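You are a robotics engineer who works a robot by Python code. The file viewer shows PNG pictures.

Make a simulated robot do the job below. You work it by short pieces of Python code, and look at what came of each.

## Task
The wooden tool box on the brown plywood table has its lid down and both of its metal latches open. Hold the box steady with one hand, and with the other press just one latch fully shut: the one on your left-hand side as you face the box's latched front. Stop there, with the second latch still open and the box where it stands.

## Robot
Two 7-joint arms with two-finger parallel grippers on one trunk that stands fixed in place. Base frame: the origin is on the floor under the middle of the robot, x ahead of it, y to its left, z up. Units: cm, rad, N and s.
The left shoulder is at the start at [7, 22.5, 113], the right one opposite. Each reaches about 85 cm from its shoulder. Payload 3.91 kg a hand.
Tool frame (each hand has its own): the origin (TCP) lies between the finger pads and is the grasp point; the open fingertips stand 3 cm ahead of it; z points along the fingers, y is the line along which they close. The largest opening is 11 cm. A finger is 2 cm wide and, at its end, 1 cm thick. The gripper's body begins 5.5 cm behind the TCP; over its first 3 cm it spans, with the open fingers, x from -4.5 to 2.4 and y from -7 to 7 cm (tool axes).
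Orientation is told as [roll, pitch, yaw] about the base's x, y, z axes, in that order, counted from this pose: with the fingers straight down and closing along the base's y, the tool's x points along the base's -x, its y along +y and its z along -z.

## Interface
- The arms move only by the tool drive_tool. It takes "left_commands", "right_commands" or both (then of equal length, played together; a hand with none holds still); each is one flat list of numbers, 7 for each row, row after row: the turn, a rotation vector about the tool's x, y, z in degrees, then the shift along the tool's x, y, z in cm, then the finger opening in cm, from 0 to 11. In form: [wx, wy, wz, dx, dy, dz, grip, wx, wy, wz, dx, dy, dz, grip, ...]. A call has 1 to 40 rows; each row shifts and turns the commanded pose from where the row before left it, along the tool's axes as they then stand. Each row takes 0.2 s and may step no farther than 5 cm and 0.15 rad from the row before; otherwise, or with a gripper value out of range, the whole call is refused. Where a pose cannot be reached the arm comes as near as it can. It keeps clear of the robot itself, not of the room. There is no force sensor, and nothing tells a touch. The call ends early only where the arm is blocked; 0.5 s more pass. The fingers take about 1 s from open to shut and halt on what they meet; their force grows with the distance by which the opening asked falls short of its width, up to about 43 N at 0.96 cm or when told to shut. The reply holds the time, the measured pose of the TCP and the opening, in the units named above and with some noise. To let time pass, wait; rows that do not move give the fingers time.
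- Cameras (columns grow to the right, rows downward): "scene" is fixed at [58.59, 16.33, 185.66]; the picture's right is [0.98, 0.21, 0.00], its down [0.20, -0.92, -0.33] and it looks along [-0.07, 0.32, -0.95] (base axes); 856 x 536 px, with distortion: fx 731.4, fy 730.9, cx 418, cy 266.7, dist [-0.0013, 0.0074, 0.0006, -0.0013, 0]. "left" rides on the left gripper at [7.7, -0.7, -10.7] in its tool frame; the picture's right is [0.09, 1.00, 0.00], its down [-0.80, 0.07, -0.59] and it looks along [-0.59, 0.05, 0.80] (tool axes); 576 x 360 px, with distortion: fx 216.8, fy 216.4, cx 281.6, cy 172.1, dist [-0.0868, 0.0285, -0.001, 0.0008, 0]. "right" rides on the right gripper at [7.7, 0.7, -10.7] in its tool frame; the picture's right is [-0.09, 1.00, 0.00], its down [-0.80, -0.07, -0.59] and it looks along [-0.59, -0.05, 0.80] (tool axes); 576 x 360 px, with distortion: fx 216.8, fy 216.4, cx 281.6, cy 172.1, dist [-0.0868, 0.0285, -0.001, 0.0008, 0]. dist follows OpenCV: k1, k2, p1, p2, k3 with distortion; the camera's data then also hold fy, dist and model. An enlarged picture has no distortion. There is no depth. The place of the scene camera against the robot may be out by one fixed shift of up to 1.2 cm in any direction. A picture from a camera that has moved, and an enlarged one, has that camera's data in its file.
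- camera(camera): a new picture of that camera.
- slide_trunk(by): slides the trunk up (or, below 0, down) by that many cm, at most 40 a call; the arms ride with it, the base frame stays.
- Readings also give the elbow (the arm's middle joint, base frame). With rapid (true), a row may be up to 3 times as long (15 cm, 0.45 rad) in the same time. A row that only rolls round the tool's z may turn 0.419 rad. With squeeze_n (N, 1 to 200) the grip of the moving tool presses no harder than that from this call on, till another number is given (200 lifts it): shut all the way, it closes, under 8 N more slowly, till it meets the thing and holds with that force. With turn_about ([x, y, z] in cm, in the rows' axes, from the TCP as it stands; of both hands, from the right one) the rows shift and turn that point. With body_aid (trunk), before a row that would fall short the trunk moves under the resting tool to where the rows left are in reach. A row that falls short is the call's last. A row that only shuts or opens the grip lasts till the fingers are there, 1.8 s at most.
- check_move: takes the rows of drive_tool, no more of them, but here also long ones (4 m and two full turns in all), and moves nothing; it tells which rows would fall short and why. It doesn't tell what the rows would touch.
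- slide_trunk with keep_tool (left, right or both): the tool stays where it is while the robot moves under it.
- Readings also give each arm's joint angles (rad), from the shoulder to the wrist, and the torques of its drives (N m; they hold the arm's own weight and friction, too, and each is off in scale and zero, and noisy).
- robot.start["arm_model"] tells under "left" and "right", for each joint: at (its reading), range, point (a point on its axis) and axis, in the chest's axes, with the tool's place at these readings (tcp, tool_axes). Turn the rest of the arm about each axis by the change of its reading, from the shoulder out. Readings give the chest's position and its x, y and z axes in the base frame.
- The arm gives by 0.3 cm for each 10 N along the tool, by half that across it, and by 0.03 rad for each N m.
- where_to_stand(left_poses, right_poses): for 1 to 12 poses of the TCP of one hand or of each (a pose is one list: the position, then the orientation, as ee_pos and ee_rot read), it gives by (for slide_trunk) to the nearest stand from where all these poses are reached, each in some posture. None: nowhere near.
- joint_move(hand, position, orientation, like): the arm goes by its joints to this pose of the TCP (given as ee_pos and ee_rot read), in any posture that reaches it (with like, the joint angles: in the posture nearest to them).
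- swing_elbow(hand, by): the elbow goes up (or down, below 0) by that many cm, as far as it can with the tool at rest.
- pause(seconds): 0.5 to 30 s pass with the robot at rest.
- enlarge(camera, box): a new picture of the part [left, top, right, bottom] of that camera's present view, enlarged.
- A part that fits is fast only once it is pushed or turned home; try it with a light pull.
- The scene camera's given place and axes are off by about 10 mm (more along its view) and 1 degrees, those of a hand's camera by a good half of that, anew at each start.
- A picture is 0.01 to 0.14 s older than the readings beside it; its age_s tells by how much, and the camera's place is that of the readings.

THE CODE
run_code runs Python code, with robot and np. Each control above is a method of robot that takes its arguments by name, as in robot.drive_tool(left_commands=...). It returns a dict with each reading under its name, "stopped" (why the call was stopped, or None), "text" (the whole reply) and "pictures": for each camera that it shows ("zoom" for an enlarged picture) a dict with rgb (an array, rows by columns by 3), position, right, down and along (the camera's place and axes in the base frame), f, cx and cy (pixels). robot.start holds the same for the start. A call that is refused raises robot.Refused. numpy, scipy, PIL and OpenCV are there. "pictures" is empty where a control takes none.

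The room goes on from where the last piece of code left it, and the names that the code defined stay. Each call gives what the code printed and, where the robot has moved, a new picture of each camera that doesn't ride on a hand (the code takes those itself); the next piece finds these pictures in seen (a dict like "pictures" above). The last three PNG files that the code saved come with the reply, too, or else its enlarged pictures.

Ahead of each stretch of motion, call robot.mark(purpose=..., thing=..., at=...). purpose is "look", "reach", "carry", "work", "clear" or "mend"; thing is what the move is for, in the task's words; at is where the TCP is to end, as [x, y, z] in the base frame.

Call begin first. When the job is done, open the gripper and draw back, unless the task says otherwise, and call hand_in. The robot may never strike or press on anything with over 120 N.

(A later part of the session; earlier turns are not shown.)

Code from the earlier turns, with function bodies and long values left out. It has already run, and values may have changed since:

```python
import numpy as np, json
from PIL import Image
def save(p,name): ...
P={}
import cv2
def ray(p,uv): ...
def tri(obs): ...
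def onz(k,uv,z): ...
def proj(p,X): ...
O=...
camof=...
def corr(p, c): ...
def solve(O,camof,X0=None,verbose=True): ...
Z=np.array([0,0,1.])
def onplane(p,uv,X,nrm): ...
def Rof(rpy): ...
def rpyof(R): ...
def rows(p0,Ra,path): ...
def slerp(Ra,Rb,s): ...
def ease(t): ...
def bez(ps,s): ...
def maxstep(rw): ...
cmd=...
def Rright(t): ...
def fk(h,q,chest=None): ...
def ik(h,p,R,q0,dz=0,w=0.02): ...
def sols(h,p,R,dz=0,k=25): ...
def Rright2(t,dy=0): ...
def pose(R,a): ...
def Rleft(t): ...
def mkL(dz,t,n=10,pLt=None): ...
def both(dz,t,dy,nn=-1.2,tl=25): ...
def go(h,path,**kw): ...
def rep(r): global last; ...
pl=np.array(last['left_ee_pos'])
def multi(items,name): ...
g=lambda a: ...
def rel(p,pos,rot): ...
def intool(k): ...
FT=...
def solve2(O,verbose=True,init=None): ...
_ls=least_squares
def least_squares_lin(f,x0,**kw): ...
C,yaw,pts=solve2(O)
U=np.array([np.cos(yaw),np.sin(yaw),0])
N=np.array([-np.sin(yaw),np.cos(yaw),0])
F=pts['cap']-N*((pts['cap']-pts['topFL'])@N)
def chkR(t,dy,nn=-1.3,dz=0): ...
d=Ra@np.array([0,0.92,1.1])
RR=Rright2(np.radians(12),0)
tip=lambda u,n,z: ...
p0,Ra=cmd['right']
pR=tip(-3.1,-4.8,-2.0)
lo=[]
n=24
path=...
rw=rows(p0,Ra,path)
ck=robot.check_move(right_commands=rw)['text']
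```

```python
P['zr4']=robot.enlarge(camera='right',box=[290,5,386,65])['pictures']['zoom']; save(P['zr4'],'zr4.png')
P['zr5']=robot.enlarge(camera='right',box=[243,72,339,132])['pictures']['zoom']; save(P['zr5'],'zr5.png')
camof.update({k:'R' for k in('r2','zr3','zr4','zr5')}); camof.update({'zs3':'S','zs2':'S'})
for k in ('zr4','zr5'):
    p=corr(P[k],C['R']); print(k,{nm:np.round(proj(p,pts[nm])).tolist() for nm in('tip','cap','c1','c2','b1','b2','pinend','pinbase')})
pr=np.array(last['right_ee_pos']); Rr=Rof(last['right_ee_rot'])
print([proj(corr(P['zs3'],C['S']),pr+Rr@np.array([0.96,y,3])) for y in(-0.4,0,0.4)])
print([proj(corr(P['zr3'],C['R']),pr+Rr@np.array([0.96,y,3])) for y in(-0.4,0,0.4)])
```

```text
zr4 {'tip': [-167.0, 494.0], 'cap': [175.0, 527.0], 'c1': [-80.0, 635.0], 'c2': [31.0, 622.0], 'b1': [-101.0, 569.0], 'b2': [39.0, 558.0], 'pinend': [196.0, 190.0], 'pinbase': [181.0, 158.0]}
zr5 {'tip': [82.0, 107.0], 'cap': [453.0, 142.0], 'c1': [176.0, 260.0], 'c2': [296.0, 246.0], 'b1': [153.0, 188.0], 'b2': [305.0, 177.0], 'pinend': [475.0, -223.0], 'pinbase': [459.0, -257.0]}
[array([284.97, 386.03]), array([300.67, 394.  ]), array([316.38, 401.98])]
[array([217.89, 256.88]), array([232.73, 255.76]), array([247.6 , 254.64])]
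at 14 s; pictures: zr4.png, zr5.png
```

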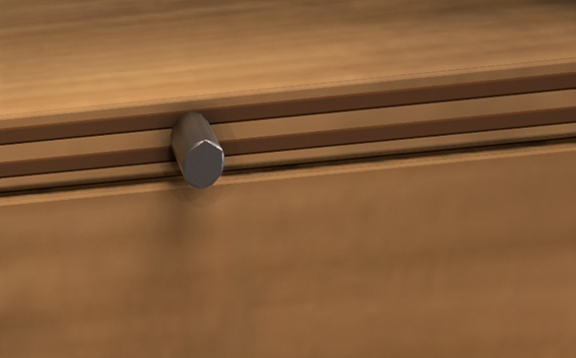

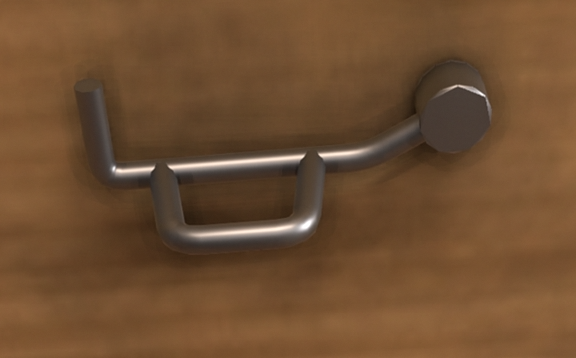

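```python
O['tip']+=[('zr5',(88,86))]; O['cap']+=[('zr5',(455,120))]; O['c1']+=[('zr5',(177,236))]; O['c2']+=[('zr5',(303,227))]
O['b1']+=[('zr5',(162,168))]; O['b2']+=[('zr5',(313,158))]; O['pinend']+=[('zr4',(203,165))]; O['pinbase']+=[('zr4',(189,133))]
O['botFL']+=[('zr3',(112,329))]
O['bend']=[('zl',(275,280)),('zr0',(350,68)),('zr5',(106,175))]
FT+=[('zr3',(237,249),1,0,0.0)]
least_squares=least_squares_lin
C,yaw2,pts=solve2(O)
least_squares=_ls
U=np.array([np.cos(yaw2),np.sin(yaw2),0]); N=np.array([-np.sin(yaw2),np.cos(yaw2),0])
F=pts['cap']-N*((pts['cap']-pts['topFL'])@N); print('F',F)
box=lambda X: np.array([(X-F)@U,(X-F)@N,(X-F)[2]])
print('tip centre now',box(pr+3*Rr[:,2]))
pc=corr(P['zr3'],C['R'])
print('fingertip scene',proj(corr(P['zs3'],C['S']),pr+Rr@np.array([0.96,0,3])),'hand',proj(pc,pr+Rr@np.array([0.96,0,3])))
P['_a']=corr(P['zs3'],C['S']);P['_b']=pc
X,e=tri([('_a',(297,396)),('_b',(237,249))]);print('tri fingertip top edge',box(X),e,'model',box(pr+Rr@np.array([0.96,0,3])))
X,e=tri([('_a',(297,396))]+[('_b',(237,249))]);
P['_c']=corr(P['zr5'],C['R'])
X,e=tri([('_a',(358,305)),('_c',(240,236))]);print('outer bar mid',box(X),e)
```

```text
cost 37.76207743135774 yaw -14.713451367732372 grip [ 2.36 -6.47  4.53  2.49  0.96  0.06  2.9 ]
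S [ 1.12 -0.72  1.34] [ 0.15  0.45 -0.56]
L [ 0.55 -0.04  0.22] [0.32 0.17 0.28]
R [-0.15 -0.22 -0.82] [-0.36  0.05 -0.24]
tip [43.98 46.29 89.73] box [-5.08 -0.57  0.82] [('zl', [0.0, 2.0]), ('zl0', [0.0, 1.0]), ('zr0', [0.0, 0.0]), ('zr5', [-1.0, 0.0])]
cap [48.82 44.75 88.91] box [ 0.   -0.83  0.  ] [('zl', [-3.0, -1.0]), ('zr0', [0.0, 0.0]), ('zr5', [2.0, 1.0])]
pinend [48.69 44.35 93.48] box [-0.02 -1.25  4.57] [('zl', [-1.0, 1.0]), ('zl0', [-1.0, 0.0]), ('zr0', [1.0, 0.0]), ('zr4', [0.0, -0.0])]
pinbase [48.99 45.5  93.5 ] box [-0.03 -0.07  4.59] [('zl', [-0.0, 0.0]), ('zl0', [0.0, -1.0]), ('zr0', [-2.0, 1.0]), ('zr4', [-1.0, 0.0])]
c1 [44.64 44.31 88.37] box [-3.94 -2.31 -0.54] [('zl', [-1.0, 1.0]), ('zl0', [1.0, -0.0]), ('zr0', [3.0, 0.0]), ('zr5', [2.0, 1.0])]
c2 [46.28 43.92 88.36] box [-2.25 -2.28 -0.55] [('zl', [2.0, 1.0]), ('zl0', [-1.0, 1.0]), ('zr0', [0.0, -3.0]), ('zr5', [-0.0, -0.0])]
b1 [44.79 46.02 88.45] box [-4.23 -0.63 -0.46] [('zl', [2.0, 1.0]), ('zl0', [-0.0, -0.0]), ('zr0', [-0.0, 1.0]), ('zr5', [-2.0, 0.0])]
b2 [46.92 45.47 88.41] box [-2.03 -0.62 -0.5 ] [('zl', [0.0, -1.0]), ('zl0', [-0.0, -1.0]), ('zr0', [-2.0, 2.0]), ('zr5', [-1.0, -0.0])]
botFL [40.36 47.85 80.36] box [-8.98  0.01 -8.55] [('zl', [-0.0, -3.0]), ('zl1', [-1.0, -0.0]), ('zr1', [-3.0, -0.0]), ('zr3', [-0.0, -3.0])]
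topFL [40.33 47.84 93.9 ] box [-9.    0.    4.99] [('zl', [-2.0, 0.0]), ('zl0', [2.0, 3.0])]
topBL [45.61 67.94 93.9 ] box [-9.   20.79  4.99] [('s0', [1.0, 0.0]), ('zl1', [1.0, -0.0])]
topFR [78.99 37.69 93.9 ] box [30.97  0.    4.99] [('s0', [1.0, 1.0])]
hL [55.36 46.09 93.9 ] box [5.98 2.12 4.99] [('zh', [-1.0, -2.0]), ('zlh', [-0.0, -0.0]), ('zrh', [-2.0, -1.0]), ('zl3', [-2.0, 1.0])]
hR [65.04 43.52 93.91] box [16.   2.1  5. ] [('zh', [1.0, -3.0]), ('zlh', [-1.0, 1.0]), ('zrh', [-1.0, -1.0]), ('zr2', [-1.0, -1.0])]
Rtip [65.27 40.69 89.71] box [16.93 -0.58  0.8 ] [('zr', [0.0, 0.0]), ('zlh', [0.0, 0.0]), ('zl4', [1.0, -1.0]), ('zr2', [1.0, 1.0])]
Rcap [70.16 39.14 88.9 ] box [22.06 -0.84 -0.01] [('zr', [1.0, -1.0]), ('zr2', [0.0, 0.0])]
Rc1 [65.98 38.71 88.33] box [18.13 -2.32 -0.58] [('zr', [0.0, -1.0]), ('zlh', [1.0, 1.0]), ('zl4', [-2.0, -1.0])]
Rc2 [67.53 38.33 88.33] box [19.73 -2.29 -0.58] [('zr', [-0.0, 1.0]), ('zlh', [-1.0, -1.0]), ('zl4', [2.0, 0.0]), ('zr2', [1.0, 1.0])]
Rpinbase [70.27 39.89 93.5 ] box [21.98 -0.08  4.59] [('zr', [1.0, -1.0])]
topBR [84.28 57.8  93.9 ] box [30.98 20.79  4.99] [('s0', [-1.0, 1.0]), ('zr1', [1.0, 1.0])]
botFR [79.04 37.72 80.36] box [31.01  0.04 -8.55] [('s0', [-2.0, 2.0])]
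Rpinend [69.99 38.74 93.48] box [22.   -1.26  4.57] [('zr', [0.0, -0.0]), ('zl4', [0.0, -0.0]), ('zr2', [0.0, 0.0])]
bend [44.04 46.24 88.39] box [-5.01 -0.6  -0.52] [('zl', [1.0, 2.0]), ('zr0', [3.0, -2.0]), ('zr5', [1.0, 0.0])]
[[0.0, -1.0], [0.0, 1.0], [0.0, 0.0], [0.0, 1.0], [0.0, 0.0], [0.0, -1.0], [0.0, 0.0], [-0.0, -1.0]]
[[-1.0, -0.0], [-1.0, -0.0], [-0.0, -1.0], [1.0, 2.0], [1.0, 0.0], [-1.0, 0.0], [-2.0, 0.0], [-1.0, -4.0], [0.0, 0.0]]
F [49.03 45.55 88.91]
tip centre now [-3.29 -4.88 -2.12]
fingertip scene [299.35 395.43] hand [232.65 253.75]
tri fingertip top edge [-3.21 -4.77 -0.94] [0.06, 0.06] model [-3.29 -4.68 -1.19]
outer bar mid [-3.02 -2.4  -0.46] [0.02, 0.02]
at 14 s; pictures: none, as the robot has not moved
```

```python
pc0,Rc=cmd['right']; t0=np.array([-3.2,-4.85,-2.0])
at=lambda u,n,z: pc0+(u-t0[0])*U+(n-t0[1])*N+(z-t0[2])*Z
def arc(th):
    a=np.radians(th); rc=2.75+(3.85-2.75)*ease(th/90)
    c=rc*np.array([-np.cos(a),np.sin(a)])-0.71*np.array([np.sin(a),np.cos(a)])-np.array([1.05,0.98+0.21])
    return (c[0],-1.3,c[1])
way=[(-3.35,-4.1,-2.25),(-3.55,-3.0,-2.4),(-3.7,-2.0,-2.45),(-3.78,-1.4,-2.3)]+[arc(t) for t in (0,9,18,27,36,45,54,62,69,75,80,84,87,90)]
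print(np.array(way))
path=[(at(*w),Rc,0) for w in way]
ck=robot.check_move(right_commands=rows(pc0,Rc,path))['text']; print(ck)
assert ck.startswith('every')
robot.mark(purpose='work',thing='left latch (press it shut)',at=[float(v) for v in path[-1][0]])
r=go('right',path)
P['r3']=robot.camera(camera='right')['pictures']['right']; save(P['r3'],'r3.png')
P['zr6']=robot.enlarge(camera='right',box=[240,85,370,190])['pictures']['zoom']; save(P['zr6'],'zr6.png')
P['zs4']=robot.enlarge(camera='scene',box=[310,250,430,330])['pictures']['zoom']; save(P['zs4'],'zs4.png')
```

```text
[[-3.35 -4.1  -2.25]
 [-3.55 -3.   -2.4 ]
 [-3.7  -2.   -2.45]
 [-3.78 -1.4  -2.3 ]
 [-3.8  -1.3  -1.9 ]
 [-3.91 -1.3  -1.46]
 [-3.99 -1.3  -0.98]
 [-4.03 -1.3  -0.47]
 [-4.01 -1.3   0.08]
 [-3.89 -1.3   0.64]
 [-3.66 -1.3   1.19]
 [-3.37 -1.3   1.65]
 [-3.04 -1.3   2.01]
 [-2.71 -1.3   2.27]
 [-2.41 -1.3   2.44]
 [-2.16 -1.3   2.55]
 [-1.96 -1.3   2.61]
 [-1.76 -1.3   2.66]]
every row is in reach
t 17.6 stopped None chest [0.47, 0.22, 97.11]
  left [59.78, 44.92, 97.91] [0.001, -0.439, -0.26] w 0.76 err [-0.33 -0.04  0.51] [ 0.01 -0.16 -0.19] elbow [18.83, 41.59, 117.11]
    q [-0.45, 2.429, 0.349, 1.227, -0.981, 0.805, 1.766] tau [12.33, 7.86, 4.18, -3.96, 0.14, -0.28, 0.1]
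  right [46.14, 41.68, 92.18] [0.006, 1.36, -1.818] w 0.0 err [-0.22 -0.24  0.17] [-0.09 -0.05  0.23] elbow [35.27, -12.03, 98.28]
    q [1.613, -0.3, -1.593, 1.159, -0.201, -0.129, -1.496] tau [17.24, 0.1, 11.4, -1.82, 1.96, -0.38, -0.09]
at 18 s; pictures: scene, r3.png, zr6.png, zs4.png
```

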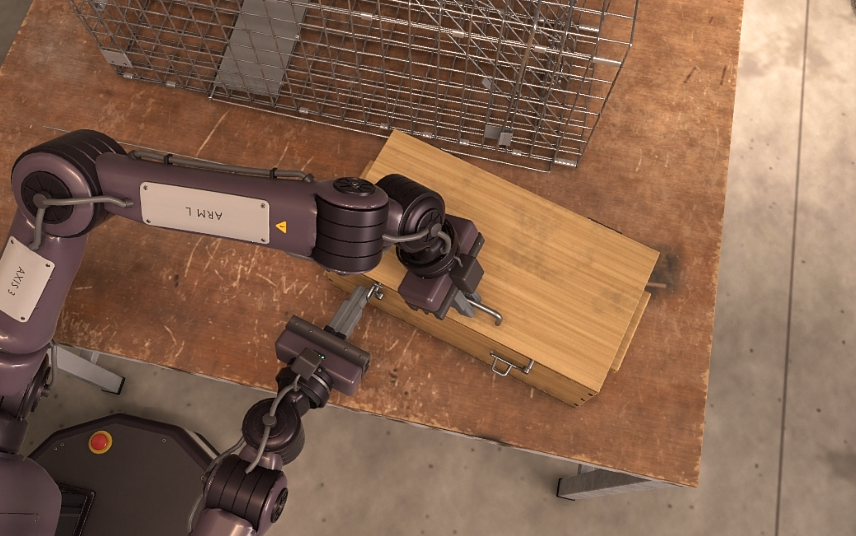

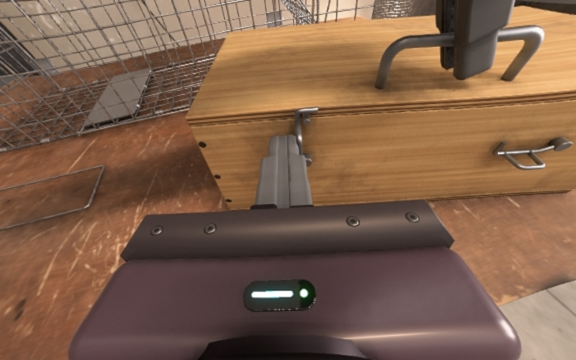

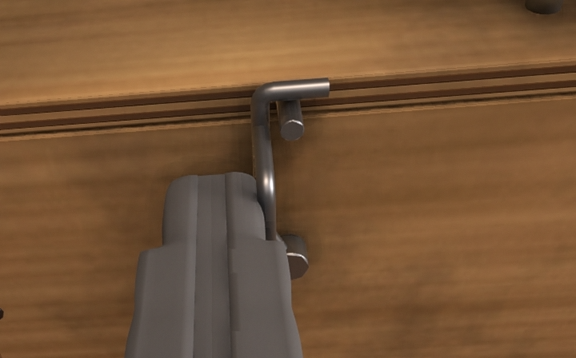

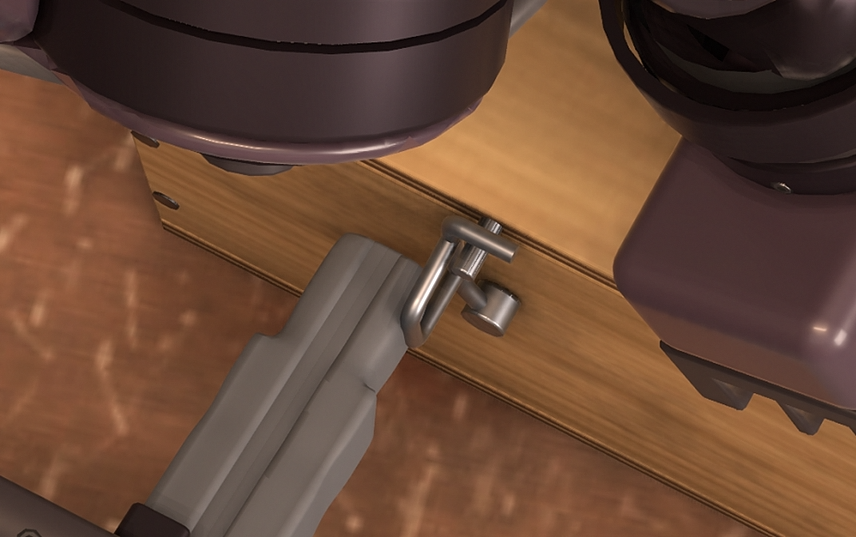

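```python
P['zr7']=robot.enlarge(camera='right',box=[262,92,358,152])['pictures']['zoom']; save(P['zr7'],'zr7.png')
def latch_pt(nm,th):
    b=box(pts[nm]); a=np.radians(th); rr,tt=-b[0],b[2]
    v=rr*np.array([-np.cos(a),np.sin(a)])+tt*np.array([np.sin(a),np.cos(a)])
    return F+v[0]*U+b[1]*N+v[1]*Z
for k,c in(('zr6','R'),('zs4','S'),('zr7','R')):
    p=corr(P[k],C[c]); print(k,'pinend',proj(p,pts['pinend']),'cap',proj(p,pts['cap']))
    for th in(86,88,90,92): print('  ',th,'tip',proj(p,latch_pt('tip',th)),'bend',proj(p,latch_pt('bend',th)))
Image.fromarray(np.array(P['zr7']['rgb']).astype(np.uint8)[40:240,160:400]).resize((960,800),Image.BICUBIC).save('zr7b.png')
```

```text
zr6 pinend [286.07 140.08] cap [285.62 275.27]
   86 tip [307.14  96.23] bend [242.71 108.89]
   88 tip [315.81  96.37] bend [250.98 107.12]
   90 tip [324.42  96.77] bend [259.34 105.6 ]
   92 tip [332.95  97.43] bend [267.76 104.32]
zs4 pinend [462.38 275.06] cap [483.39 324.74]
   86 tip [500.29 247.94] bend [439.22 221.45]
   88 tip [508.44 252.31] bend [447.   224.96]
   90 tip [516.56 256.77] bend [454.84 228.58]
   92 tip [524.64 261.29] bend [462.73 232.32]
zr7 pinend [256.27 200.56] cap [255.49 436.53]
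   86 tip [293.05 124.03] bend [180.58 146.12]
   88 tip [308.17 124.26] bend [195.02 143.04]
   90 tip [323.2  124.96] bend [209.6  140.38]
   92 tip [338.1  126.12] bend [224.3  138.14]
at 18 s; pictures: zr7.png, zr7b.png
```

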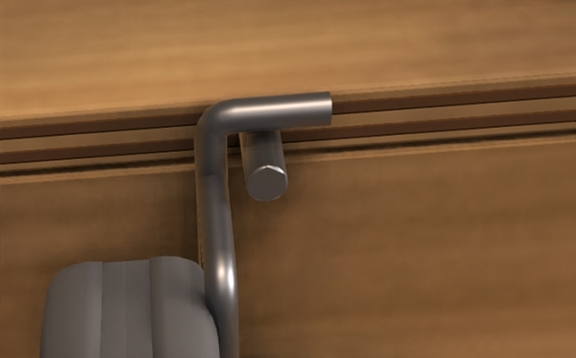

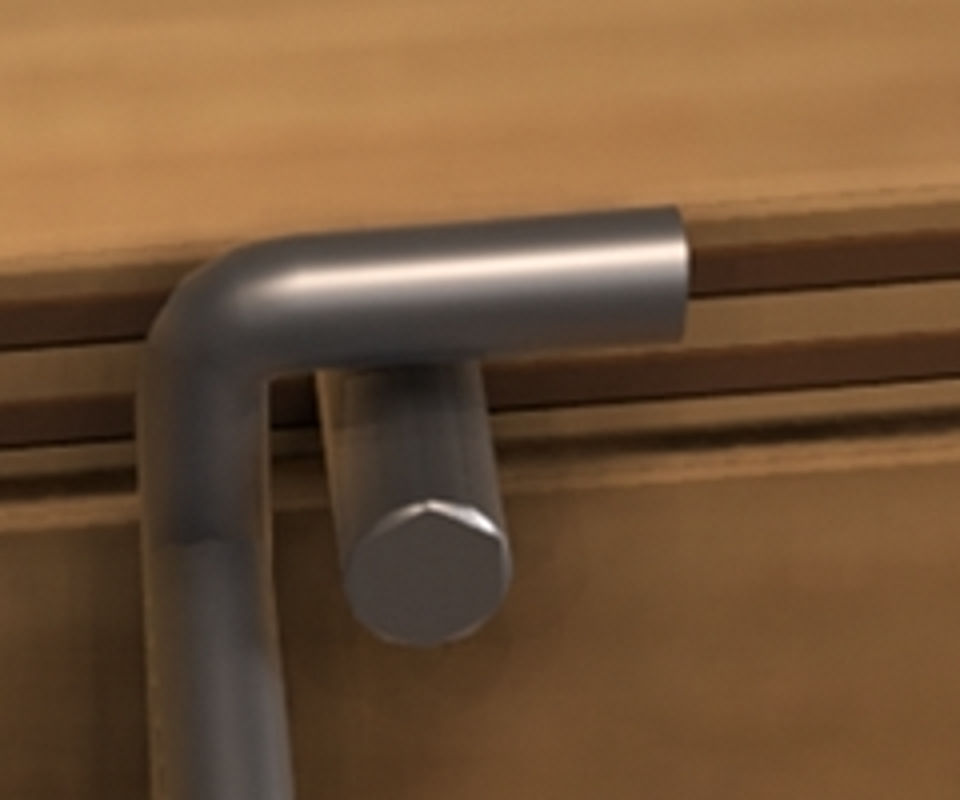

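```python
p1,Rc=cmd['right']; before=last
robot.mark(purpose='work',thing='left latch (press it home)',at=[float(v) for v in p1+0.25*U])
r=go('right',[(p1+0.13*U,Rc,0),(p1+0.25*U,Rc,0)])
print('moved along u',(np.array(r['right_ee_pos'])-before['right_ee_pos'])@U)
P['zr8']=robot.enlarge(camera='right',box=[262,92,358,152])['pictures']['zoom']; save(P['zr8'],'zr8.png')
P['zs5']=robot.enlarge(camera='scene',box=[310,250,430,330])['pictures']['zoom']; save(P['zs5'],'zs5.png')
```

```text
t 18.1 stopped None chest [0.46, 0.23, 97.1]
  left [59.78, 44.92, 97.91] [0.001, -0.439, -0.26] w 0.76 err [-0.33 -0.04  0.51] [ 0.01 -0.16 -0.19] elbow [18.83, 41.59, 117.11]
    q [-0.45, 2.429, 0.351, 1.227, -0.979, 0.805, 1.766] tau [12.46, 7.28, 3.98, -4.08, 0.07, -0.19, 0.08]
  right [46.16, 41.68, 92.18] [0.005, 1.358, -1.818] w 0.0 err [-0.44 -0.18  0.17] [-0.2  -0.01  0.28] elbow [35.27, -12.03, 98.28]
    q [1.613, -0.3, -1.593, 1.157, -0.201, -0.124, -1.496] tau [16.8, 2.92, 11.3, -2.78, 2.24, -0.78, -0.14]
moved along u 0.019344163024011717
at 18 s; pictures: scene, zr8.png, zs5.png
```

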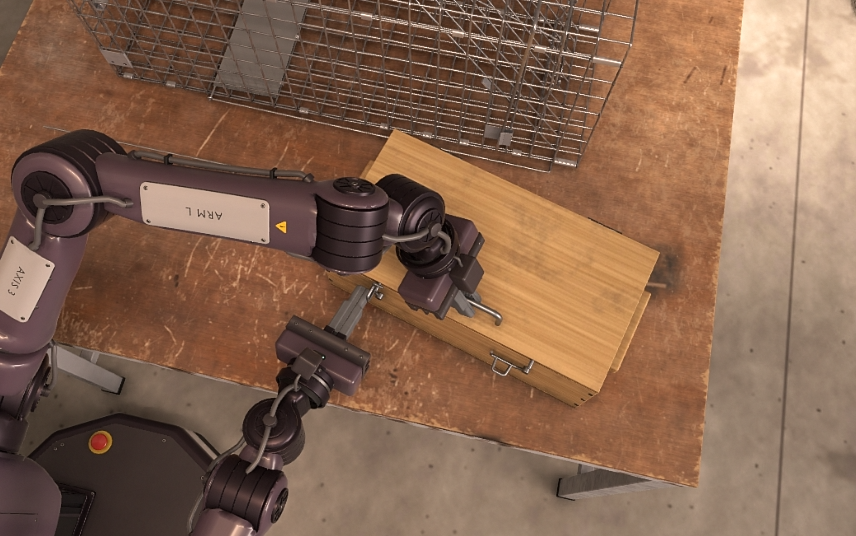

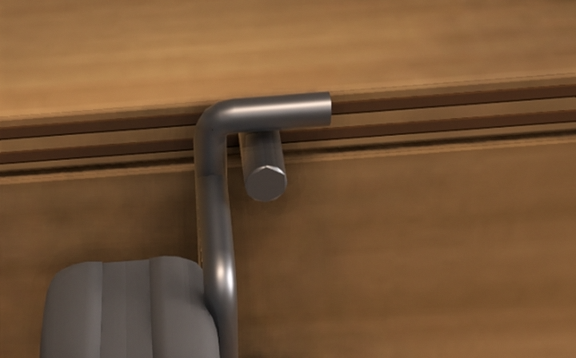

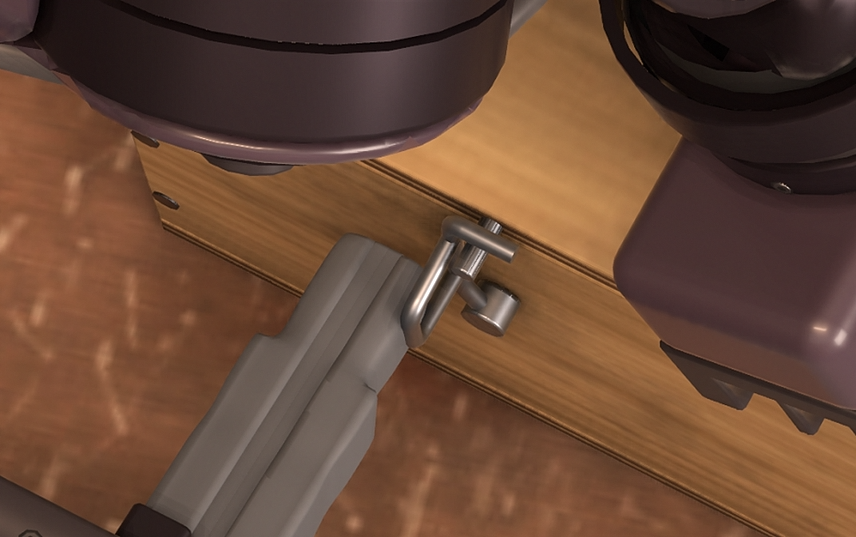

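```python
p1,Rc=cmd['right']
offs=[(-0.5,-0.1,0,0),(-1.0,-0.7,0.05,0),(-1.4,-2.2,0.3,0),(-1.7,-4.5,0.9,0),(-1.9,-7.2,1.7,4),(-2,-9.7,2.5,8),(-2,-11.5,3.1,11),(-2,-12.5,3.4,11)]
path=[(p1+a*U+b*N+c*Z,Rc,g) for a,b,c,g in offs]
ck=robot.check_move(right_commands=rows(p1,Rc,path))['text']; print(ck)
assert ck.startswith('every')
robot.mark(purpose='clear',thing='left latch',at=[float(v) for v in path[-1][0]])
r=go('right',path)
P['r4']=robot.camera(camera='right')['pictures']['right']; save(P['r4'],'r4.png')
P['zr9']=robot.enlarge(camera='right',box=[270,40,366,120])['pictures']['zoom']; save(P['zr9'],'zr9.png')
P['zs6']=robot.enlarge(camera='scene',box=[310,250,430,330])['pictures']['zoom']; save(P['zs6'],'zs6.png')
```

```text
every row is in reach
t 20.1 stopped None chest [0.29, 0.21, 96.66]
  left [59.78, 44.92, 97.91] [-0.001, -0.439, -0.26] w 0.76 err [-0.33 -0.04  0.51] [-0.09 -0.13 -0.24] elbow [18.81, 41.4, 116.58]
    q [-0.45, 2.435, 0.347, 1.216, -0.983, 0.815, 1.761] tau [12.72, 7.73, 4.09, -3.52, 0.07, -0.45, 0.12]
  right [41.19, 30.15, 95.49] [0.006, 1.362, -1.821] w 11.01 err [-0.3  -0.13  0.08] [ 0.02 -0.08  0.05] elbow [37.04, -23.75, 99.8]
    q [1.684, 0.108, -1.527, 1.756, -0.291, -0.298, -1.381] tau [16.35, -0.64, 11.98, -1.25, 1.87, -0.17, -0.1]
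at 20 s; pictures: scene, r4.png, zr9.png, zs6.png
```

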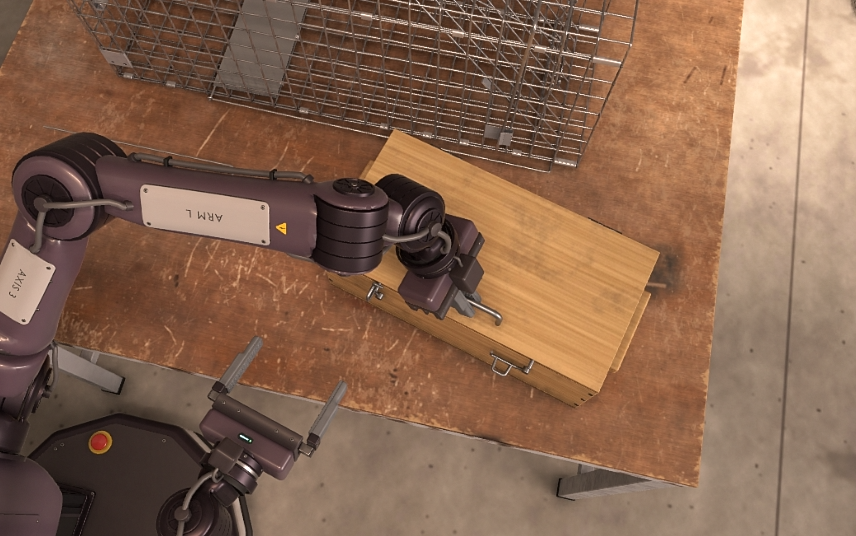

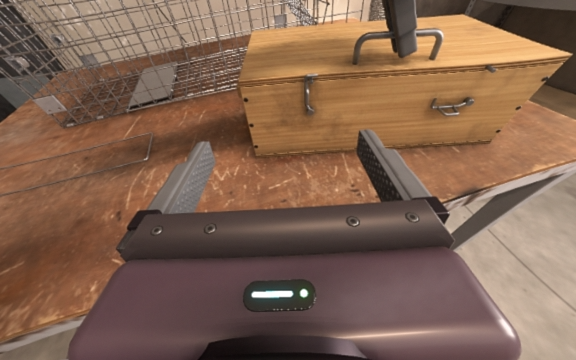

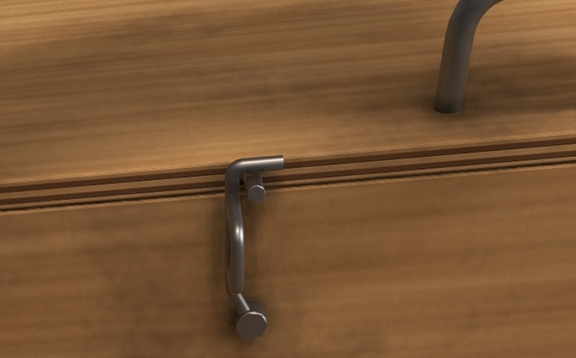

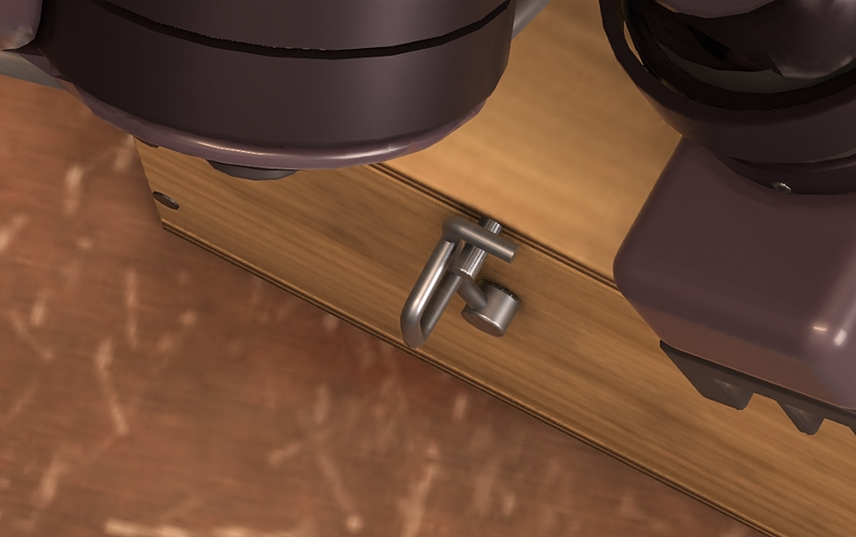

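```python
p1,Rc=cmd['left']; n=7
d=-Rc[:,2]*9+Z*3
path=[(p1,Rc,4)]+[(p1+d*ease(i/n),Rc,float(min(11,4+1.4*i))) for i in range(1,n+1)]
ck=robot.check_move(left_commands=rows(p1,Rc,path))['text']; print(ck)
assert ck.startswith('every')
robot.mark(purpose='clear',thing='tool box',at=[float(v) for v in path[-1][0]])
r=go('left',path)
P['r5']=robot.camera(camera='right')['pictures']['right']; save(P['r5'],'r5.png')
P['zr10']=robot.enlarge(camera='right',box=[270,40,366,120])['pictures']['zoom']; save(P['zr10'],'zr10.png')
P['zs7']=robot.enlarge(camera='scene',box=[460,320,580,400])['pictures']['zoom']; save(P['zs7'],'zs7.png')
a=cv2.cvtColor(np.array(P['zr']['rgb']).astype(np.uint8),cv2.COLOR_RGB2GRAY).astype(np.float32); b=cv2.cvtColor(np.array(P['zs7']['rgb']).astype(np.uint8),cv2.COLOR_RGB2GRAY).astype(np.float32)
print('shift of the right latch region since the start (px, 55 px = 1 cm)',cv2.phaseCorrelate(a,b))
```

```text
every row is in reach
t 22.7 stopped None chest [0.48, 0.23, 97.08]
  left [56.26, 45.72, 108.61] [0.004, -0.438, -0.261] w 10.97 err [-0.17 -0.2   0.05] [ 0.18 -0.15 -0.17] elbow [19.91, 38.77, 119.31]
    q [-0.457, 2.555, 0.459, 0.862, -1.466, 0.955, 1.332] tau [14.51, 8.49, 3.94, -4.25, 0.58, 0.18, 0.12]
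  right [41.33, 30.18, 95.37] [0.007, 1.36, -1.82] w 11.01 err [-0.16 -0.1  -0.04] [-0.1  -0.06  0.05] elbow [36.91, -23.78, 100.33]
    q [1.679, 0.11, -1.532, 1.756, -0.284, -0.3, -1.388] tau [15.89, 0.1, 12.06, -1.07, 1.97, -0.05, -0.09]
shift of the right latch region since the start (px, 55 px = 1 cm) ((0.1368210235054903, -0.2877031721675962), 1.0158741668418603)
at 23 s; pictures: scene, r5.png, zr10.png, zs7.png
```

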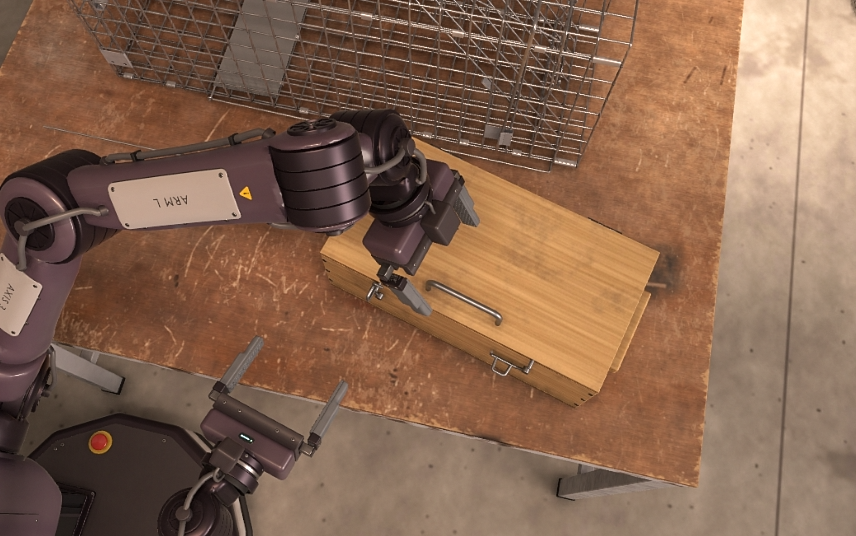

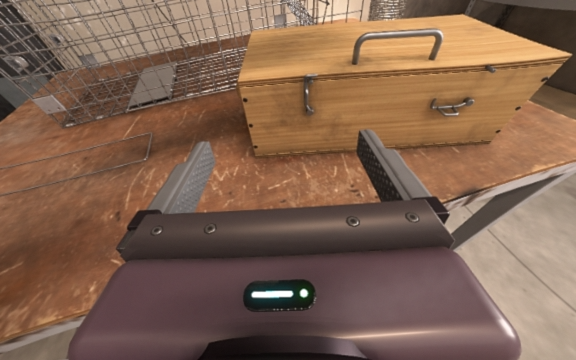

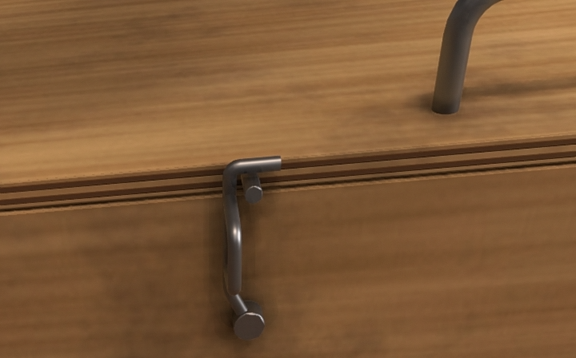

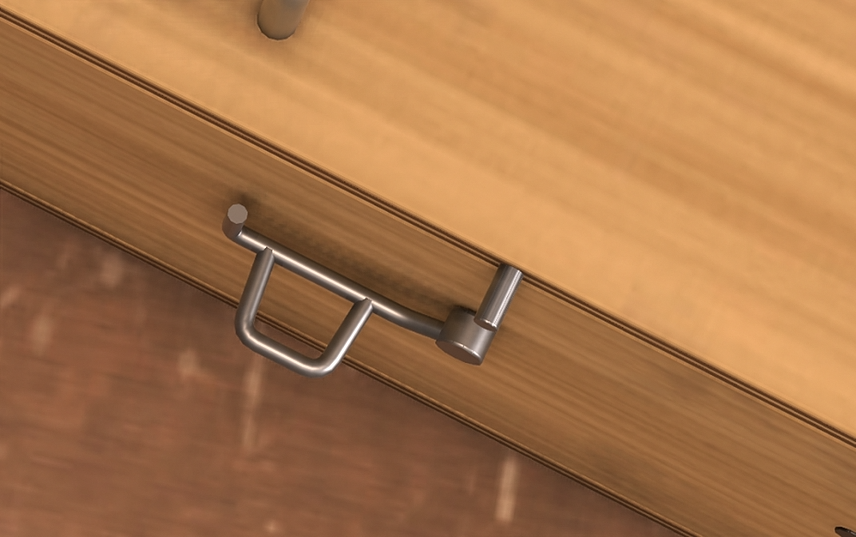

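Request:
hand_in()

```text
Handed in.
```

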